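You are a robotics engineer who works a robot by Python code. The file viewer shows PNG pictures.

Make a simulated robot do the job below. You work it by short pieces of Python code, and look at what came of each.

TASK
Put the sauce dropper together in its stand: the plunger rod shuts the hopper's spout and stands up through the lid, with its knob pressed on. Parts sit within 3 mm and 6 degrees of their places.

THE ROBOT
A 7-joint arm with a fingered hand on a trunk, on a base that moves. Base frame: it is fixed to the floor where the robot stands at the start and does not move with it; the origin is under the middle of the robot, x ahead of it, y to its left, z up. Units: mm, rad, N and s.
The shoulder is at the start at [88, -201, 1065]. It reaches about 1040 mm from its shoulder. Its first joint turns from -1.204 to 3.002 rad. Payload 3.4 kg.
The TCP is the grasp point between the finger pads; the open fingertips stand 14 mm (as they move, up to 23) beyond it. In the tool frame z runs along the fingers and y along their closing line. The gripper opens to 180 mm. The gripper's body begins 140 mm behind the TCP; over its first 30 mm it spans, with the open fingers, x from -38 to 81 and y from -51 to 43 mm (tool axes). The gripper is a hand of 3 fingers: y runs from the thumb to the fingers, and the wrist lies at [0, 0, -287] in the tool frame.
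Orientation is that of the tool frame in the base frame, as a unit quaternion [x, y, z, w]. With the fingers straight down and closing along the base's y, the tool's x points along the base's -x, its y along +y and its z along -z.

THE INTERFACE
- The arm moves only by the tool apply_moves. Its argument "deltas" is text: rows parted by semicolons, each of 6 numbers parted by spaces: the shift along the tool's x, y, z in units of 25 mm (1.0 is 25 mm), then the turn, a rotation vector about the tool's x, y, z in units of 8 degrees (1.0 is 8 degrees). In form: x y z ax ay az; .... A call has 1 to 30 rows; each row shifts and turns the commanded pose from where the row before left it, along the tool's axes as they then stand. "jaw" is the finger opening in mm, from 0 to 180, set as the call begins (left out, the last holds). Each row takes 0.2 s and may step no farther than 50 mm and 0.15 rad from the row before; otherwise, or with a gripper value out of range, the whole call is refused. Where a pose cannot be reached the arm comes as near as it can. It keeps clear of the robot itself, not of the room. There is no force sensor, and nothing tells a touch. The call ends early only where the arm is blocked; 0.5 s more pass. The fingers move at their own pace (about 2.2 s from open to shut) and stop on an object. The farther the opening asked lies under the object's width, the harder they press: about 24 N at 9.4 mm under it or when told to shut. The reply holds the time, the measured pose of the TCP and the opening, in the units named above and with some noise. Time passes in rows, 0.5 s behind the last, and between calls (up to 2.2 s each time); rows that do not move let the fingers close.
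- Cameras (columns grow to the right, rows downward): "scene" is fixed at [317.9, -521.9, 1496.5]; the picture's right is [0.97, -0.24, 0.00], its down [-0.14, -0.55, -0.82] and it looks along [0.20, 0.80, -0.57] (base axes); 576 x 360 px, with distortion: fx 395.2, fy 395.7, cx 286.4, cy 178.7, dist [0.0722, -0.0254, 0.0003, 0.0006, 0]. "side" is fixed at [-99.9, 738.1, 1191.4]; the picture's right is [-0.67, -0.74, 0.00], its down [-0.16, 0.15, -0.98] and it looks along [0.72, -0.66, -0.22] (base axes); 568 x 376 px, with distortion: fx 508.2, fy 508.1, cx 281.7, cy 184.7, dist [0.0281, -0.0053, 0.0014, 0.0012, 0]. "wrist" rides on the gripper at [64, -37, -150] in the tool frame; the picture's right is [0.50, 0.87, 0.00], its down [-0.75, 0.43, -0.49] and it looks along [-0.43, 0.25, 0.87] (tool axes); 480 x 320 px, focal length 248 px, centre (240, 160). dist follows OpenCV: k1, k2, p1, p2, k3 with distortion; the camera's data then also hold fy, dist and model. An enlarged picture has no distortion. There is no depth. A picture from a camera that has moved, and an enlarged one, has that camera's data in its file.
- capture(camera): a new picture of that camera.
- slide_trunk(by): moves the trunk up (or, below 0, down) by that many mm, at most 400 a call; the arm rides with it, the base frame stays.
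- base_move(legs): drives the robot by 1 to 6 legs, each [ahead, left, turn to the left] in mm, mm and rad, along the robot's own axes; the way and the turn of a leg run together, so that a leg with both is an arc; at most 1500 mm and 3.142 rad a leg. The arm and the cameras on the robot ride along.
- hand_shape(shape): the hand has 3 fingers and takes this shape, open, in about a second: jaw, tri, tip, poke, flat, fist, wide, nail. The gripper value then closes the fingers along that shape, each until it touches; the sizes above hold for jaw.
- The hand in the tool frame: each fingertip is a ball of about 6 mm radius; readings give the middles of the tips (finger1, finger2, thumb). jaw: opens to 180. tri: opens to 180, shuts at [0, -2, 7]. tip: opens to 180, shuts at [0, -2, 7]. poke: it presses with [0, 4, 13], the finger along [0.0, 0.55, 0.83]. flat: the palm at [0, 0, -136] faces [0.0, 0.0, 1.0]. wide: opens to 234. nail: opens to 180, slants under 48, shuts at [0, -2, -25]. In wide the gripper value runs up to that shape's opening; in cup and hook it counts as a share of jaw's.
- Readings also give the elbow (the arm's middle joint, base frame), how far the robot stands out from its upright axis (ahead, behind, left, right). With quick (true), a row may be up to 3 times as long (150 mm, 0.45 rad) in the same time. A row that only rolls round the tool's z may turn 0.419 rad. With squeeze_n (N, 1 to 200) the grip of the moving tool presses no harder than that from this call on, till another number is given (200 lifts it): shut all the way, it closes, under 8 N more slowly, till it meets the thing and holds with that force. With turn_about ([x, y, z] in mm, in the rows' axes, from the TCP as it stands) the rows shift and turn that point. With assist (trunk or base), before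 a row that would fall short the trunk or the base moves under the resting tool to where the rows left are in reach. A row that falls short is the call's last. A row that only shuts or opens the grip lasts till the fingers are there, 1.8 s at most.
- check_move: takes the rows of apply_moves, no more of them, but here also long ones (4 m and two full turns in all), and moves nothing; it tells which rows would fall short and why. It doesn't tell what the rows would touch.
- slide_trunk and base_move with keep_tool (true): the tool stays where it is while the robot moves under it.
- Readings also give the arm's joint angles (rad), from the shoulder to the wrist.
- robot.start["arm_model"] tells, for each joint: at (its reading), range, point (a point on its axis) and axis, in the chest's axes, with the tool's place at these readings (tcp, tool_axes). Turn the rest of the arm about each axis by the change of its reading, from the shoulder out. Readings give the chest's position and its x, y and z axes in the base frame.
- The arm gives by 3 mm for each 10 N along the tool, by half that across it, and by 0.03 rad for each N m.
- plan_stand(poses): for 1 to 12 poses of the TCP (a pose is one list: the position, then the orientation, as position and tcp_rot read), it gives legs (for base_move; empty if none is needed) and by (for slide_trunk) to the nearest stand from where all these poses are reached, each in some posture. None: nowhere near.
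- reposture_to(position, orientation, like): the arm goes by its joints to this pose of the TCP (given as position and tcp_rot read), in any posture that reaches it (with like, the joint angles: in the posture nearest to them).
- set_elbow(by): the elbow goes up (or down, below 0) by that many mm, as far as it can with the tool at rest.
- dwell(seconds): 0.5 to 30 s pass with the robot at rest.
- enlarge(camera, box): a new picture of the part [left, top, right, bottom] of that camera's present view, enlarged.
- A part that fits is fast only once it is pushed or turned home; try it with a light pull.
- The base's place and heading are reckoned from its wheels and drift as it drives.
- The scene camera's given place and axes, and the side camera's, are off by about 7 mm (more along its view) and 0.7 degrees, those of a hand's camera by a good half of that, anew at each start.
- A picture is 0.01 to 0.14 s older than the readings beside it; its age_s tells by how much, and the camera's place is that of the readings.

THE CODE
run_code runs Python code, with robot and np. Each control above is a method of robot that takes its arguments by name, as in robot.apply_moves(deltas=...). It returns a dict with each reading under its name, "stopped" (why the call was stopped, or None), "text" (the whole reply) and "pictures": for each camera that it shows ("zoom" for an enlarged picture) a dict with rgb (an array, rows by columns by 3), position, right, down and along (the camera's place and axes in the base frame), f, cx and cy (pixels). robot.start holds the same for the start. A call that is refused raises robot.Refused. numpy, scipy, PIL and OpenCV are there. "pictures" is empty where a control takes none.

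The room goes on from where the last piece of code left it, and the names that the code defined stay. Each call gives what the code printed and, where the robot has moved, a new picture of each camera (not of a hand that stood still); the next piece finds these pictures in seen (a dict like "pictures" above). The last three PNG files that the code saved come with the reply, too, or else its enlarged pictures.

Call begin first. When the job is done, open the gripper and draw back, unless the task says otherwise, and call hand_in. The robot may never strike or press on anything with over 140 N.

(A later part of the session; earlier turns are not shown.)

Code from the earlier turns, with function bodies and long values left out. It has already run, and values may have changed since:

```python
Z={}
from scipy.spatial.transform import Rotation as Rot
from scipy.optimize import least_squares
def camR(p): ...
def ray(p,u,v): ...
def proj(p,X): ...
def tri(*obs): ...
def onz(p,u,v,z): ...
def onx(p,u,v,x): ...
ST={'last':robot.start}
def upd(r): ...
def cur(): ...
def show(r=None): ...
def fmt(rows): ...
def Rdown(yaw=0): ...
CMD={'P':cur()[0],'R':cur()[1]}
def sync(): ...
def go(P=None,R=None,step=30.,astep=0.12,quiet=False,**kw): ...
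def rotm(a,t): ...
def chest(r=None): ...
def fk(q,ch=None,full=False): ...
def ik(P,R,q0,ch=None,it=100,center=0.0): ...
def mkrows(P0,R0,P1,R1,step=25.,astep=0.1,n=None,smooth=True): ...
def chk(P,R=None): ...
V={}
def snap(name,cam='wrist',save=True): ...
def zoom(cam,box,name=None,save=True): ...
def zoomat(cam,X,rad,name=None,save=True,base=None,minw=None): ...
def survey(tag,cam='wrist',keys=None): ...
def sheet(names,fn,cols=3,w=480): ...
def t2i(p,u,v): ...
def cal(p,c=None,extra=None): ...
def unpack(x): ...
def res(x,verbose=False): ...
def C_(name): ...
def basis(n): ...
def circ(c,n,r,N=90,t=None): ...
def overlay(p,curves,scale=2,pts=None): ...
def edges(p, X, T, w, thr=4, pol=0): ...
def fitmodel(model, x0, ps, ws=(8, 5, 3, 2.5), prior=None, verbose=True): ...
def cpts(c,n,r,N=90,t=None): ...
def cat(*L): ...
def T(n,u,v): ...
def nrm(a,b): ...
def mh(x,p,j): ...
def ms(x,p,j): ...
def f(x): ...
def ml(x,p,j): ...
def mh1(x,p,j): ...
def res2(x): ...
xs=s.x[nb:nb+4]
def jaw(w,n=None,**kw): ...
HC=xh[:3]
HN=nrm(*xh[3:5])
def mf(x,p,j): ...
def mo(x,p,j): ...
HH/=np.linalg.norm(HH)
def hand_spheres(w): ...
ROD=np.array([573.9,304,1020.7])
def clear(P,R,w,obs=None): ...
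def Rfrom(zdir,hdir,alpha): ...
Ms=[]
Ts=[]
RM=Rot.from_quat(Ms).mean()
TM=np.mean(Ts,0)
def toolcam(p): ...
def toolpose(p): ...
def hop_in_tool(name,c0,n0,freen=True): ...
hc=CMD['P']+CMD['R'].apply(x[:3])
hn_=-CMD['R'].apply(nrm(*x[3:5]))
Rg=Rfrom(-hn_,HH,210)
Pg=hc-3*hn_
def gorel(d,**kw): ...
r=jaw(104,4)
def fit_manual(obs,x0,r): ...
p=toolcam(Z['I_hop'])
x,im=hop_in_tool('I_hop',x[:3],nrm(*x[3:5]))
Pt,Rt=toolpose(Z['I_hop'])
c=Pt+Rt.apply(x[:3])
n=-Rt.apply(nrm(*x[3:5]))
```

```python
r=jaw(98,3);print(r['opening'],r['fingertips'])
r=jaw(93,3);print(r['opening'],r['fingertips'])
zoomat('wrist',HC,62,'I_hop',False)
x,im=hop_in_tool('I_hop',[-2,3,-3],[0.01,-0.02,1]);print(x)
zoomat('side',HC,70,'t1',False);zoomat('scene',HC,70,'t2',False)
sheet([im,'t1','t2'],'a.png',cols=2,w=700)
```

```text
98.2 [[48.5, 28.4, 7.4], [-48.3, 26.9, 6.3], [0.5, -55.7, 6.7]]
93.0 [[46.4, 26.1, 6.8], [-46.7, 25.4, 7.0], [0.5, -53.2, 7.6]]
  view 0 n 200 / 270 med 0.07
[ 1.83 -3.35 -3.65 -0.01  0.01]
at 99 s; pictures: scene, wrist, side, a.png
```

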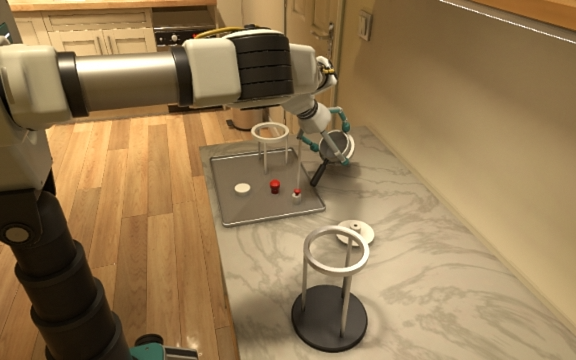

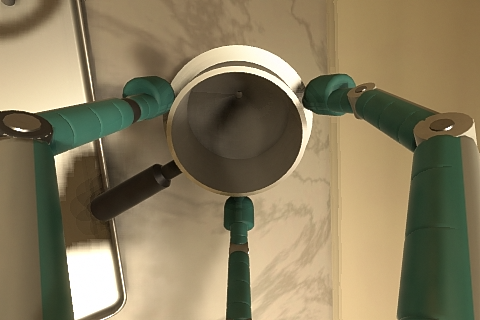

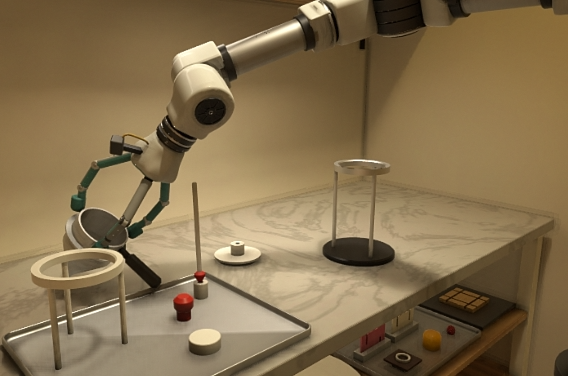

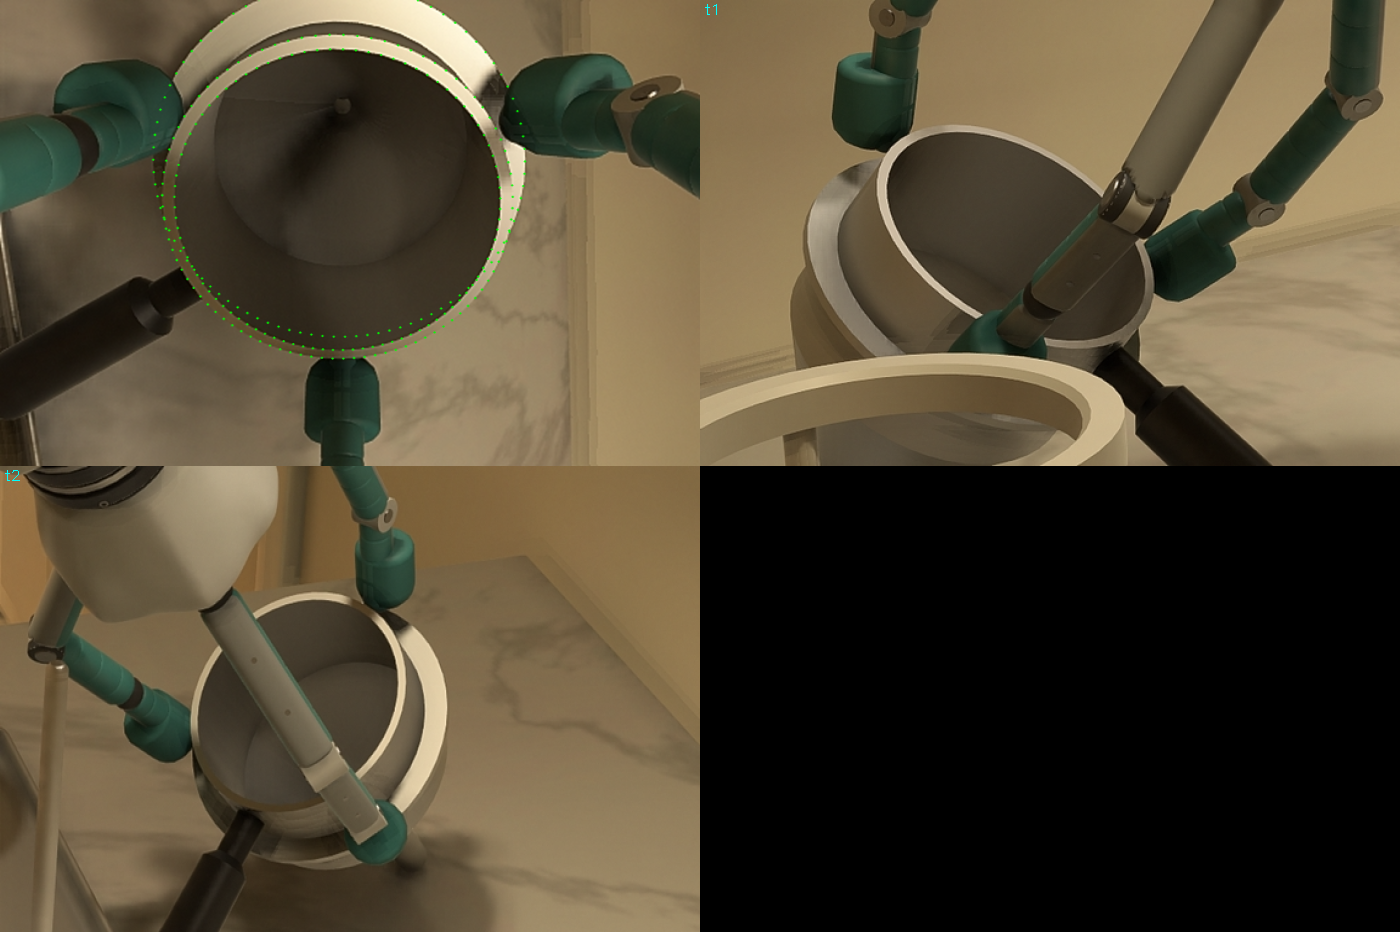

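```python
r=jaw(87,2);print(r['opening'],r['fingertips'])
r=jaw(70,5);print(r['opening'],r['fingertips'])
zoomat('wrist',HC,62,'I_hop',False)
x,im0=hop_in_tool('I_hop',[0,0,-3.5],[0,0,1]);print(x)
go(CMD['P']+[0,0,20],step=6)
r=upd(robot.dwell(seconds=1));print(r['opening'],r['fingertips'])
zoomat('wrist',HC+[0,0,20],62,'I_hop',False)
x,im=hop_in_tool('I_hop',x[:3],nrm(*x[3:5]));print(x)
zoomat('side',HC,110,'t1',False);zoomat('scene',HC-[0,0,20],110,'t2',False)
sheet([im0,im,'t1','t2'],'a.png',cols=2,w=700)
```

```text
87.1 [[43.1, 25.0, 7.3], [-42.1, 24.6, 6.8], [-0.5, -51.1, 6.2]]
82.2 [[40.9, 25.0, 6.8], [-39.9, 23.9, 7.7], [-0.3, -48.1, 6.3]]
  view 0 n 206 / 270 med 0.09
[ 0.95 -1.04 -4.07 -0.   -0.  ]
pos [705.6, 398.3, 953.0] rot [0.802, 0.487, 0.346, -0.008] open 82.3 stopped None
  q [1.62, -0.024, -1.986, 1.089, -1.869, 0.651, -1.267] elbow [408.5, 5.0, 1320.9] trunk [-422.0, 120.0] base [1.1, 164.3, 0.005]
  err [-0.78  1.02  0.81] [0.24, -0.05, 0.02]
82.3 [[42.3, 25.3, 6.7], [-38.7, 23.6, 7.2], [-0.3, -48.1, 6.3]]
  view 0 n 206 / 270 med 0.1
[ 1.24 -1.27 -4.01 -0.   -0.  ]
at 104 s; pictures: scene, wrist, side, a.png
```

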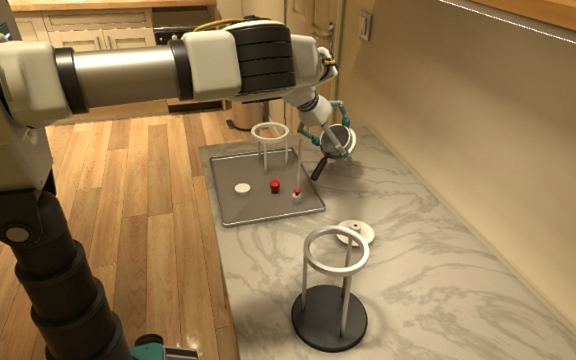

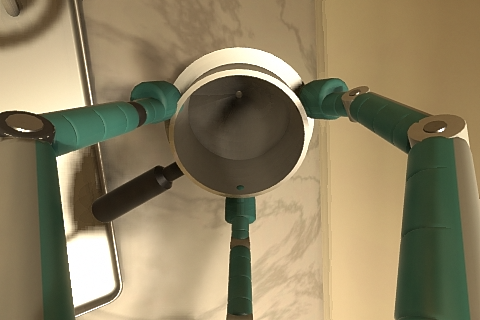

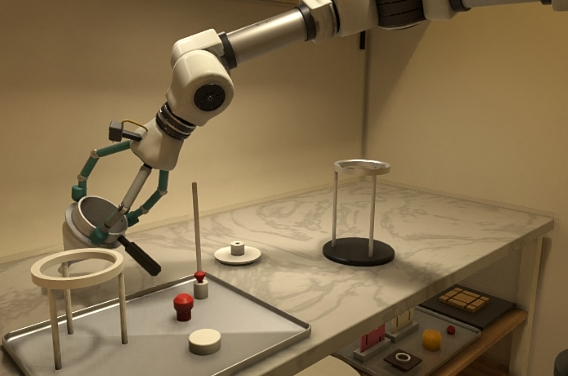

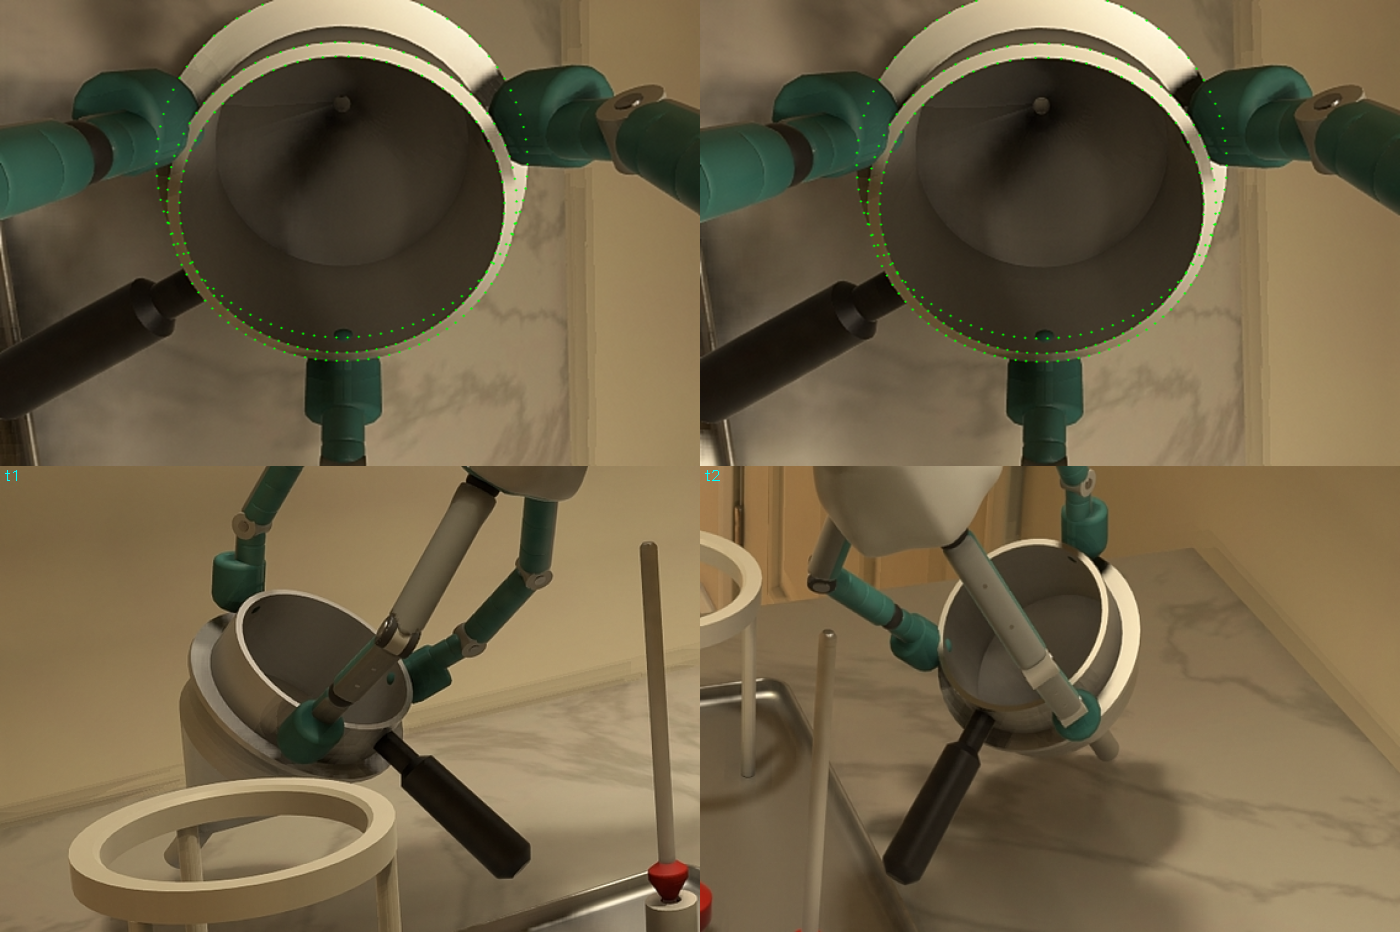

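```python
def xz_line(*obs):
    A=[];b=[]
    for p,u,v in obs:
        o,d=ray(p,u,v);n=np.array([-d[2],d[0]]);n/=np.linalg.norm(n);A.append(n);b.append(n@o[[0,2]])
    return np.linalg.lstsq(np.array(A),np.array(b),rcond=None)[0]
for k,c in (('s6','side'),('c4','scene')): Z[k]['cam']=c
print('LED',xz_line((C_('s6'),380,6),(C_('c4'),240,0),(C_('c4'),575,112)))
go([706,397,1130],step=20)
zoom('side',[340,0,460,60],'t1',False);zoom('scene',[440,0,576,60],'t2',False)
sheet(['t1','t2'],'a.png',cols=2,w=700)
q=ST['last']['joint angles']
for P,R in [([600,120,1200],Rdown(-150)),([530,-64,1200],Rdown(-150)),([530,-64,1040],Rdown(-150))]:
    qq,e,m,pts=ik(P,R,q,center=0.3);print(P,qq,round(e,4),m.min().round(2),pts[3],pts[5])
```

```text
LED [ 746.61 1365.38]
pos [705.5, 397.5, 1131.0] rot [0.802, 0.488, 0.345, -0.007] open 82.6 stopped None
  q [1.848, 0.045, -1.841, 1.166, -1.646, 0.85, -1.419] elbow [399.2, -20.4, 1410.9] trunk [-422.0, 120.0] base [1.1, 164.3, 0.005]
  err [-0.5  0.5  1. ] [0.05, -0.02, 0.07]
[600, 120, 1200] [ 2.    0.37 -1.85  1.17 -1.17  1.62 -1.34] 0.0 0.39 [ 366.67 -148.96 1457.58] [ 600.1   119.97 1487.26]
[530, -64, 1200] [ 2.07  0.85 -1.85  1.54 -1.26  1.68 -1.44] 0.0 0.33 [ 273.06 -307.18 1438.55] [ 530.1   -64.03 1487.26]
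[530, -64, 1040] [ 1.73  0.91 -1.75  1.63 -1.48  1.5  -1.38] 0.0 0.5 [ 284.51 -322.1  1348.67] [ 530.1   -64.03 1327.26]
at 107 s; pictures: scene, wrist, side, a.png
```

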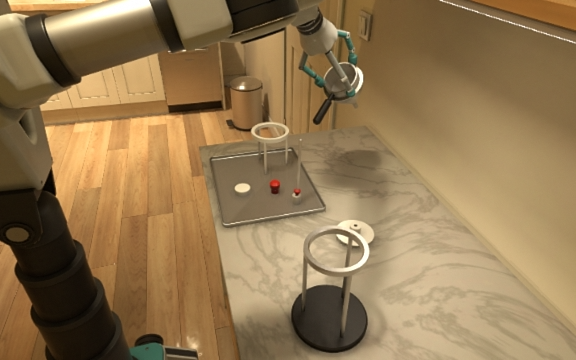

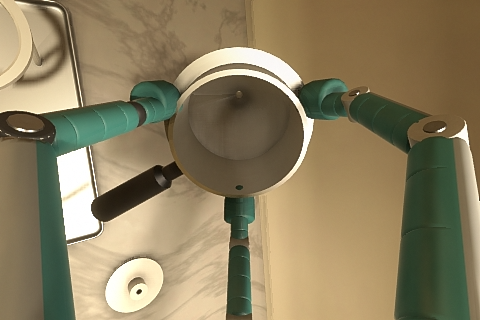

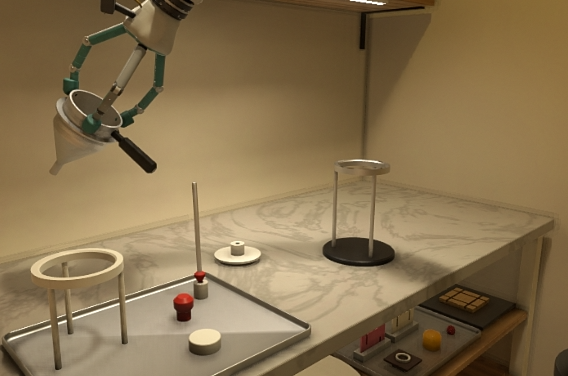

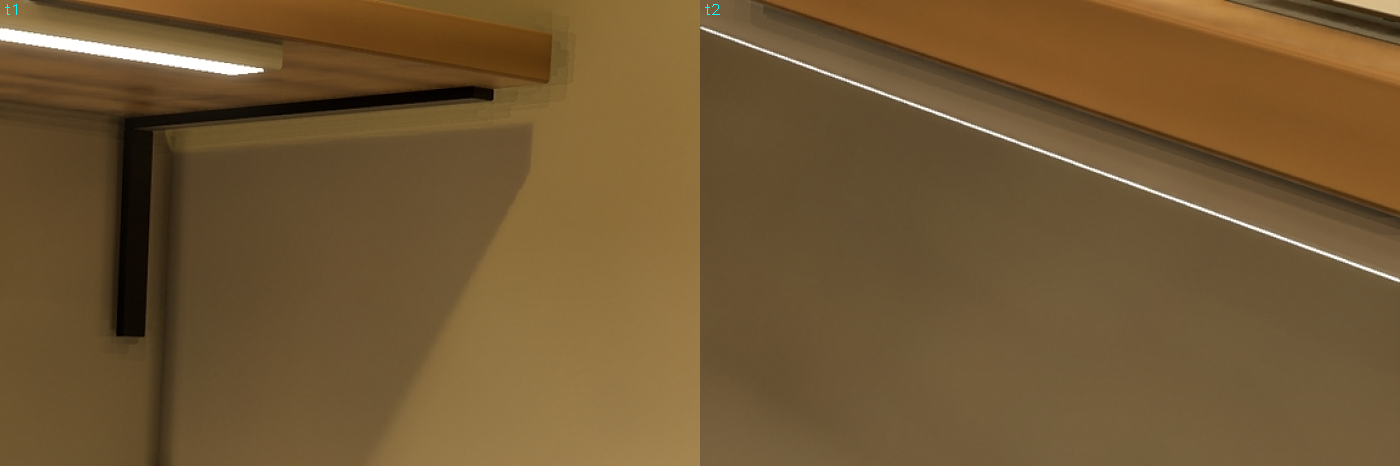

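```python
go([570,200,1200],Rdown(-150),step=22,astep=0.07,quiet=True)
go([530,-64,1195],Rdown(-150),step=22)
r=upd(robot.dwell(seconds=1.5));show()
zoomat('wrist',CMD['P'],62,'J_hop',False)
x,im=hop_in_tool('J_hop',x[:3],nrm(*x[3:5]));print(x.tolist())
XH=x.copy()
zoomat('side',[530,-64,1105],115,'t1',False);zoomat('scene',[530,-64,1105],115,'t2',False)
sheet([im,'t1','t2'],'a.png',cols=2,w=800)
```

```text
pos [529.2, -65.0, 1193.9] rot [0.966, 0.259, 0.001, 0.001] open 82.5 stopped None
  q [2.089, 0.85, -1.876, 1.557, -1.25, 1.662, -1.424] elbow [267.4, -308.4, 1440.6] trunk [-422.0, 120.0] base [1.1, 164.4, 0.005]
  err [-0.8 -1.  -1.1] [-0.08, -0.14, 0.02]
pos [529.2, -64.9, 1194.1] rot [0.966, 0.259, 0.001, 0.001] open 82.5 stopped None
  q [2.089, 0.85, -1.876, 1.557, -1.25, 1.662, -1.424] elbow [267.4, -308.4, 1440.6] trunk [-422.0, 120.0] base [1.1, 164.3, 0.005]
  view 0 n 202 / 270 med 0.13
[1.3262375768452888, -1.9880157352726109, -3.770883176342204, -0.002946487772210029, 0.004667430190514242]
at 118 s; pictures: scene, wrist, side, a.png
```

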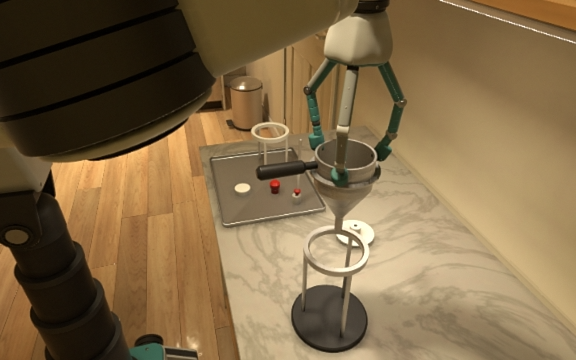

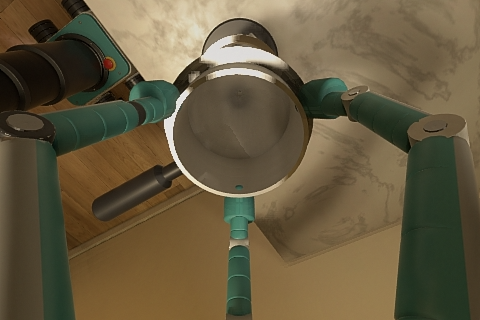

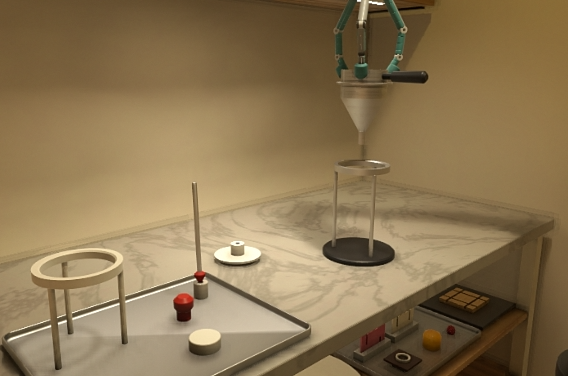

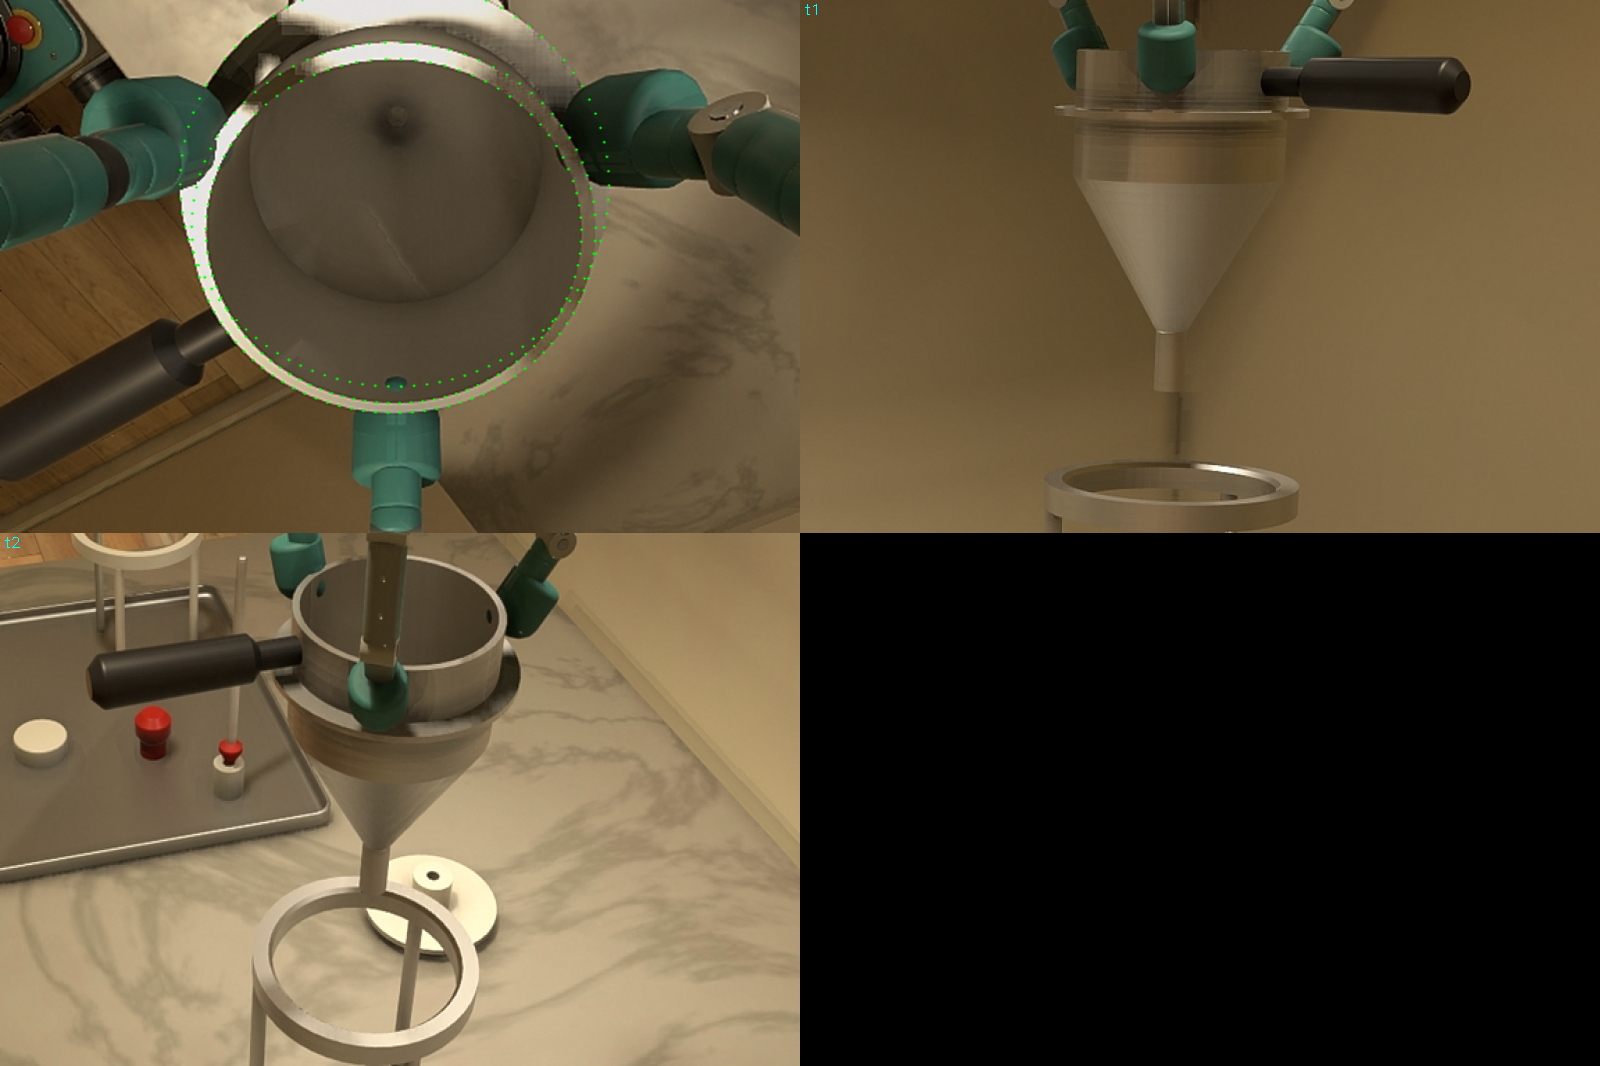

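```python
ST_C=xs[:3].copy()
off=CMD['R'].apply(XH[:3]);print(off)
go([ST_C[0]-off[0],ST_C[1]-off[1],1078],step=18)
r=upd(robot.dwell(seconds=1))
def sil(p,c0,c1,r0,r1=None,N=12):
    # silhouette points of a cylinder/cone between axis points c0,c1
    r1=r0 if r1 is None else r1
    c0=np.array(c0,float);c1=np.array(c1,float);L_=np.linalg.norm(c1-c0);a=(c1-c0)/L_
    v=np.array(p['position'])-c0;h=v@a;w=v-h*a;d=np.linalg.norm(w);w/=d;s=np.cross(a,w)
    k=(r1-r0)/L_;cs=np.clip((r0+k*h)/d,-1,1);sn_=np.sqrt(1-cs*cs)
    t=np.linspace(0,1,N)[:,None];X=[];Tt=[]
    for sg in (1,-1):
        e=cs*w+sg*sn_*s
        X.append(c0+t*(c1-c0)+(r0+t*(r1-r0))*e);Tt.append(c0+(t+.01)*(c1-c0)+(r0+(t+.01)*(r1-r0))*e)
    return np.vstack(X),np.vstack(Tt)
def mhop(x,p,j):
    c=x[:3];n=nrm(x[3],x[4])
    return cat(cpts(c,n,41.85),cpts(c,n,44.95),cpts(c-24.04*n,n,53.93),sil(p,c-122*n,c-144*n,5.5),sil(p,c-75*n,c-115*n,45-39.5*19/64,45-39.5*59/64))
def meas_hop(c0,tag='t'):
    zoomat('side',np.array(c0)-[0,0,65],90,'t1',False);zoomat('scene',np.array(c0)-[0,0,55],90,'t2',False)
    ps=[C_('t1'),C_('t2')]
    x=fitmodel(mhop,[*c0,0,0],ps,ws=(5,4,3,2))
    xr=fitmodel(ms,xs,ps,ws=(3,2),prior=lambda x:[(x[3]-55.94)*10])
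    print('hopper',x[:3],'tilt deg',np.degrees(x[3:5]),'ring',xr)
    return x,[overlay(p,[mhop(x,p,0)[0],ms(xr,p,0)[0]]) for p in ps]
x,ims=meas_hop(cur()[0]+off)
sheet(ims,'a.png',cols=2,w=900)
```

```text
[0.15 2.38 3.77]
pos [528.7, -65.5, 1077.5] rot [0.966, 0.259, 0.001, 0.001] open 82.5 stopped None
  q [1.923, 0.89, -1.925, 1.644, -1.368, 1.473, -1.388] elbow [278.9, -318.2, 1394.6] trunk [-422.0, 120.0] base [1.1, 164.3, 0.005]
  err [-1.13  1.05 -0.5 ] [-0.08, -0.14, 0.02]
  view 0 n 199 / 318 med 0.17
  view 1 n 235 / 318 med 0.15
  view 0 n 51 / 90 med 0.11
  view 1 n 55 / 90 med 0.15
hopper [ 530.02  -63.01 1081.5 ] tilt deg [-0.4   0.17] ring [ 530.    -63.95 1012.55   55.96]
at 121 s; pictures: scene, wrist, side, a.png
```

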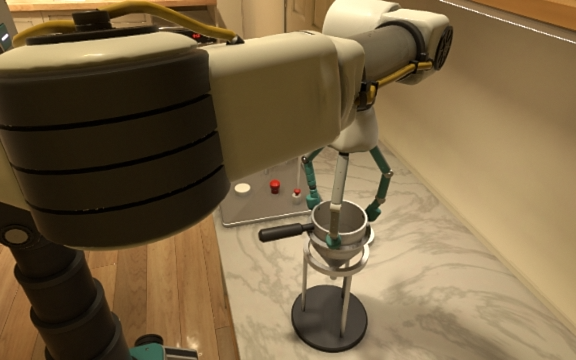

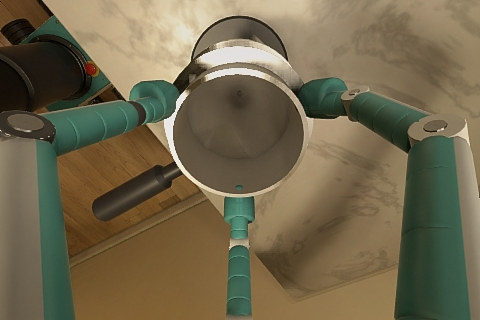

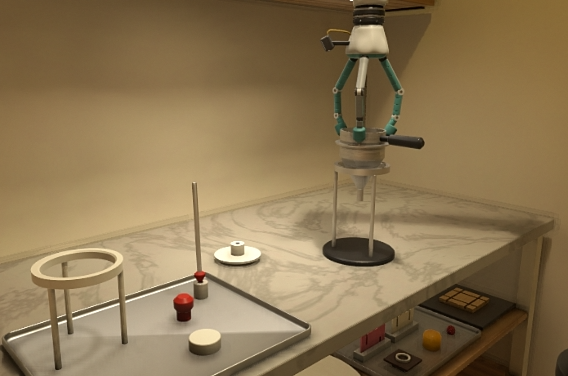

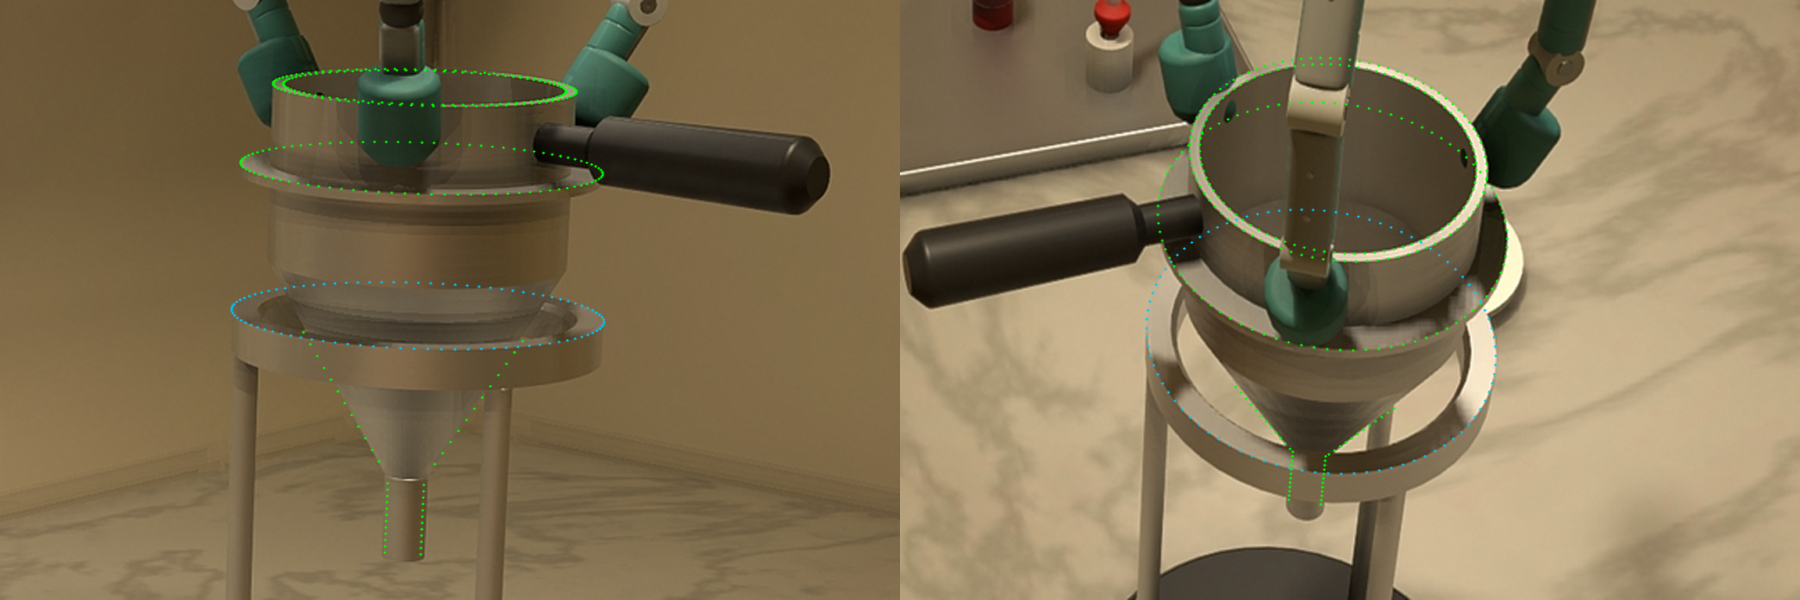

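```python
go(CMD['P']+[-0.2,-0.9,-5],step=5,quiet=True)
go(CMD['P']+[0,0,-32],step=5)
r=upd(robot.dwell(seconds=1))
x,ims=meas_hop([530,-64,1044.5])
sheet(ims,'a.png',cols=2,w=900)
```

```text
pos [529.9, -67.8, 1039.3] rot [0.966, 0.259, 0.001, 0.001] open 82.6 stopped None
  q [1.892, 0.89, -1.967, 1.651, -1.393, 1.408, -1.386] elbow [280.5, -316.3, 1385.6] trunk [-422.0, 120.0] base [1.1, 164.3, 0.005]
  err [ 0.27 -0.35 -1.7 ] [-0.08, -0.14, 0.02]
  view 0 n 197 / 318 med 0.18
  view 1 n 232 / 318 med 0.17
  view 0 n 49 / 90 med 0.16
  view 1 n 60 / 90 med 0.14
hopper [ 529.68  -64.16 1044.64] tilt deg [-0.56  0.31] ring [ 529.9   -64.06 1012.66   55.95]
at 126 s; pictures: scene, wrist, side, a.png
```

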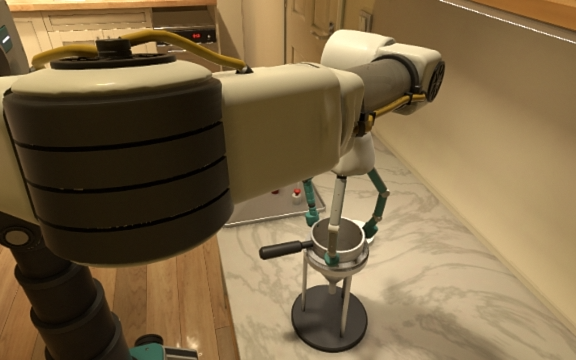

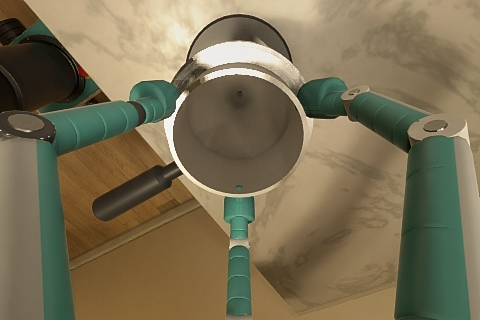

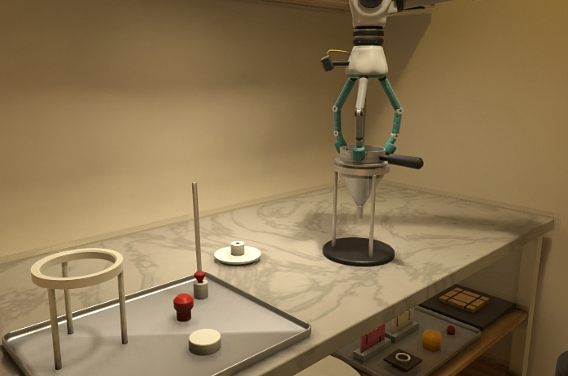

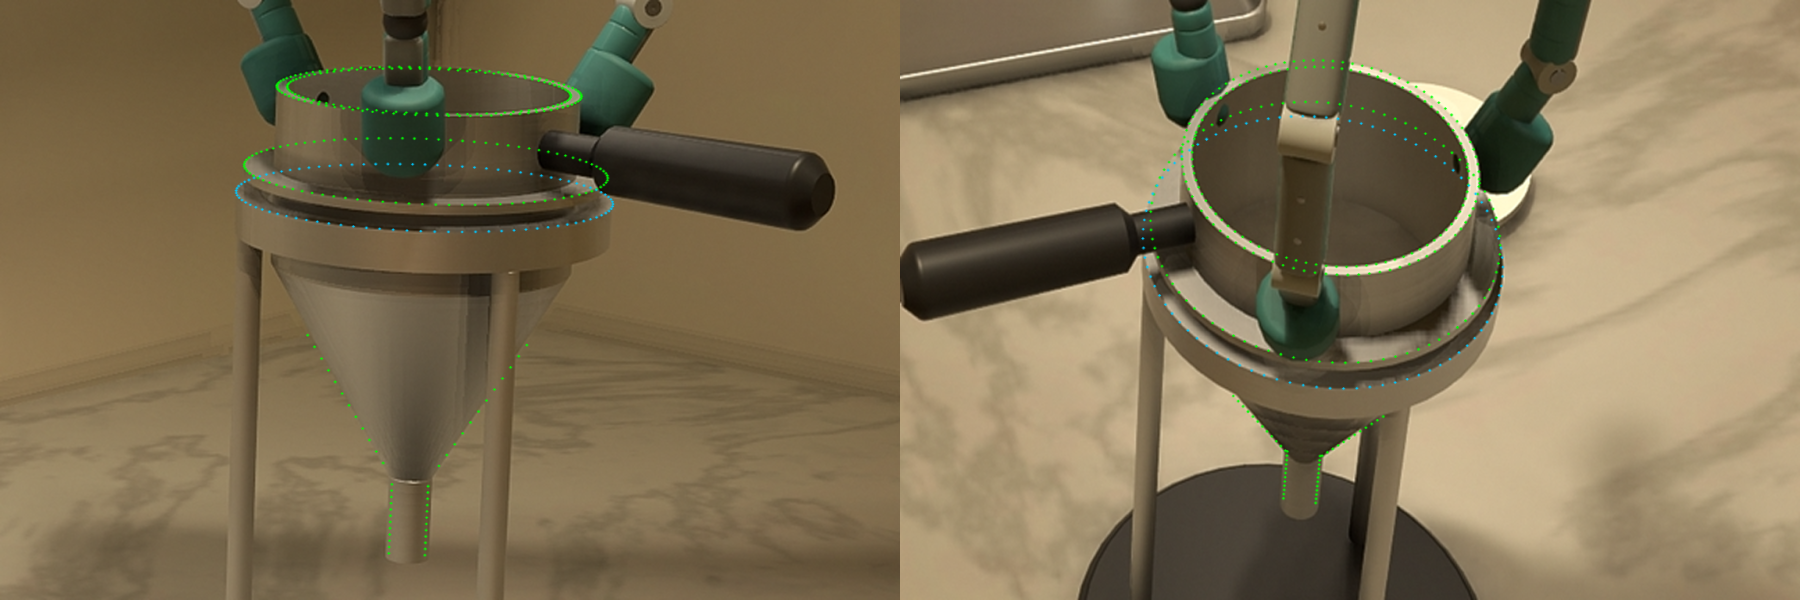

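```python
go(CMD['P']+[0.1,0,-5.5],step=2.5)
x,ims0=meas_hop([530,-64,1039.5])
r=jaw(92,3);print(r['opening'])
r=jaw(112,3);print(r['opening'])
go(CMD['P']+[0,0,70],step=15)
x,ims=meas_hop([530,-64,1039.5]);HOP=x.copy()
sheet(ims0+ims,'a.png',cols=2,w=800)
```

```text
pos [527.1, -67.0, 1035.2] rot [0.966, 0.259, 0.0, 0.0] open 82.5 stopped None
  q [1.881, 0.888, -1.967, 1.649, -1.396, 1.401, -1.386] elbow [281.4, -317.5, 1378.4] trunk [-422.0, 120.0] base [1.1, 164.3, 0.005]
  err [-2.63  0.45 -0.3 ] [0.0, 0.0, 0.02]
  view 0 n 216 / 318 med 0.18
  view 1 n 226 / 318 med 0.14
  view 0 n 43 / 90 med 0.26
  view 1 n 58 / 90 med 0.1
hopper [ 530.13  -64.12 1039.7 ] tilt deg [-0.19  0.07] ring [ 529.9   -64.03 1012.59   55.95]
91.2
109.3
pos [529.6, -67.1, 1105.3] rot [0.966, 0.258, 0.0, 0.0] open 109.3 stopped None
  q [1.967, 0.887, -1.92, 1.632, -1.337, 1.517, -1.398] elbow [271.8, -316.2, 1406.3] trunk [-422.0, 120.0] base [1.1, 164.3, 0.005]
  err [-0.13  0.35 -0.2 ] [0.0, 0.0, -0.09]
  view 0 n 225 / 318 med 0.2
  view 1 n 241 / 318 med 0.11
  view 0 n 42 / 90 med 0.2
  view 1 n 53 / 90 med 0.12
hopper [ 530.13  -64.   1039.58] tilt deg [-0.   -0.07] ring [ 529.97  -64.03 1012.53   55.95]
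at 132 s; pictures: scene, wrist, side, a.png
```

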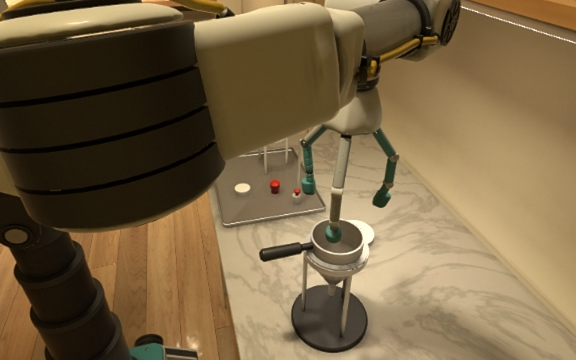

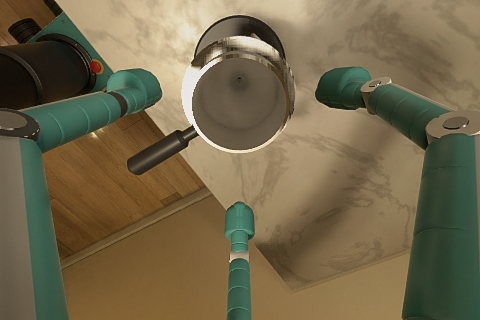

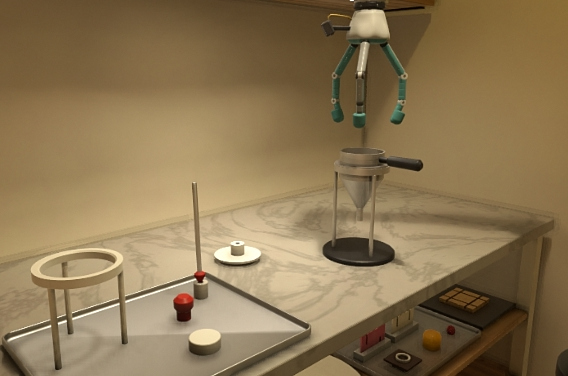

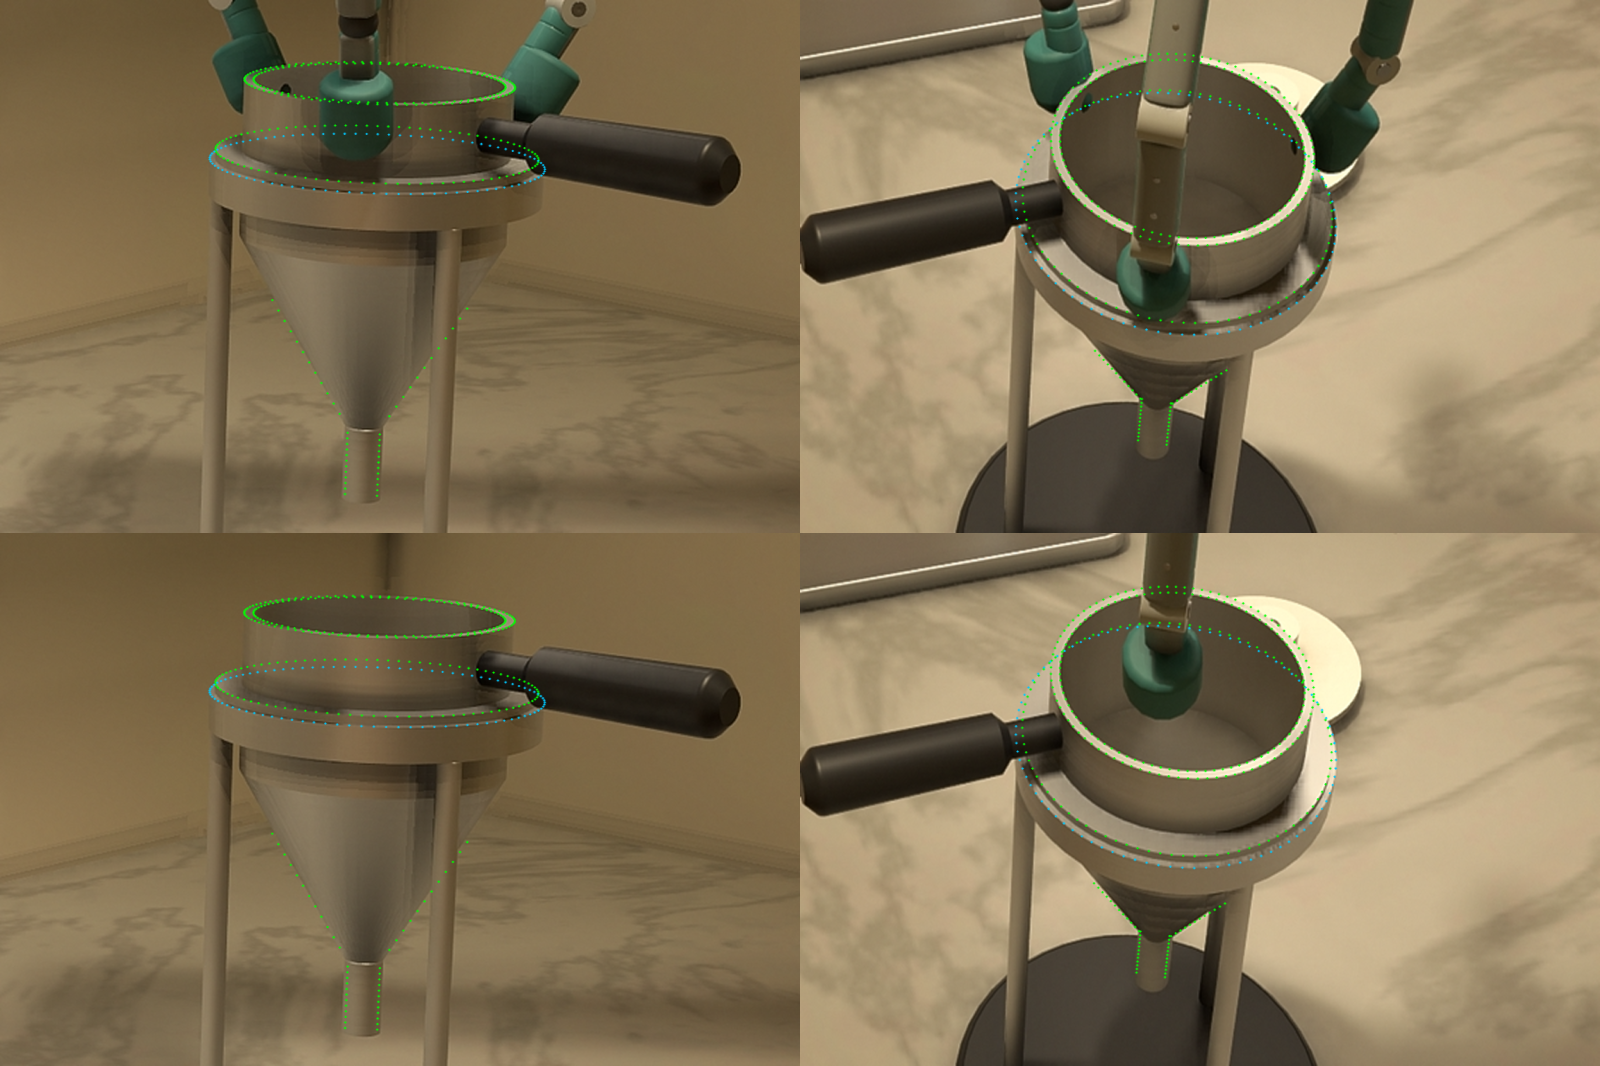

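```python
go([545,120,1130],Rdown(-120),step=25,quiet=True)
go([574,304,1075],Rdown(-100),step=25,jaw=50)
r=upd(robot.dwell(seconds=1))
zoomat('side',[574,304,925],112,'r1',False);zoomat('scene',[574,304,925],100,'r2',False)
zoomat('side',[574,304,855],35,'r3',False);zoomat('side',ROD,30,'r4',False);zoomat('scene',[574,304,855],35,'r5',False)
zoomat('wrist',ROD-[0,0,60],60,'r6',False)
def mrod(x,p,j):
    n=nrm(x[2],x[3]);c=np.array([x[0],x[1],1020.7])
    return sil(p,c-5*n,c-140*n,x[4],N=30)
ps=[C_('r1'),C_('r2')]
xr=fitmodel(mrod,[573.9,304,0,0,3.7],ps,ws=(5,3,2));print(xr.tolist())
n=nrm(*xr[2:4]);c=np.array([*xr[:2],1020.7])
ax=c-np.outer(np.arange(0,210,10),n)
sheet([overlay(C_(k),[mrod(xr,C_(k),0)[0],ax]) for k in ('r1','r2','r3','r4','r5','r6')],'a.png',cols=2,w=800)
```

```text
pos [572.6, 304.1, 1075.3] rot [0.766, 0.643, 0.001, -0.002] open 49.4 stopped None
  q [1.78, 0.014, -1.801, 1.04, -1.283, 1.48, -1.979] elbow [400.6, -9.0, 1386.2] trunk [-422.0, 120.0] base [1.1, 164.3, 0.005]
  err [-1.4  0.1  0.3] [0.25, 0.06, 0.02]
  view 0 n 60 / 60 med 0.06
  view 1 n 24 / 60 med 0.46
[573.2606580667817, 304.9464131297597, -0.0017142099402167696, 0.03258336023058205, 3.883287410698]
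at 139 s; pictures: scene, wrist, side, a.png
```

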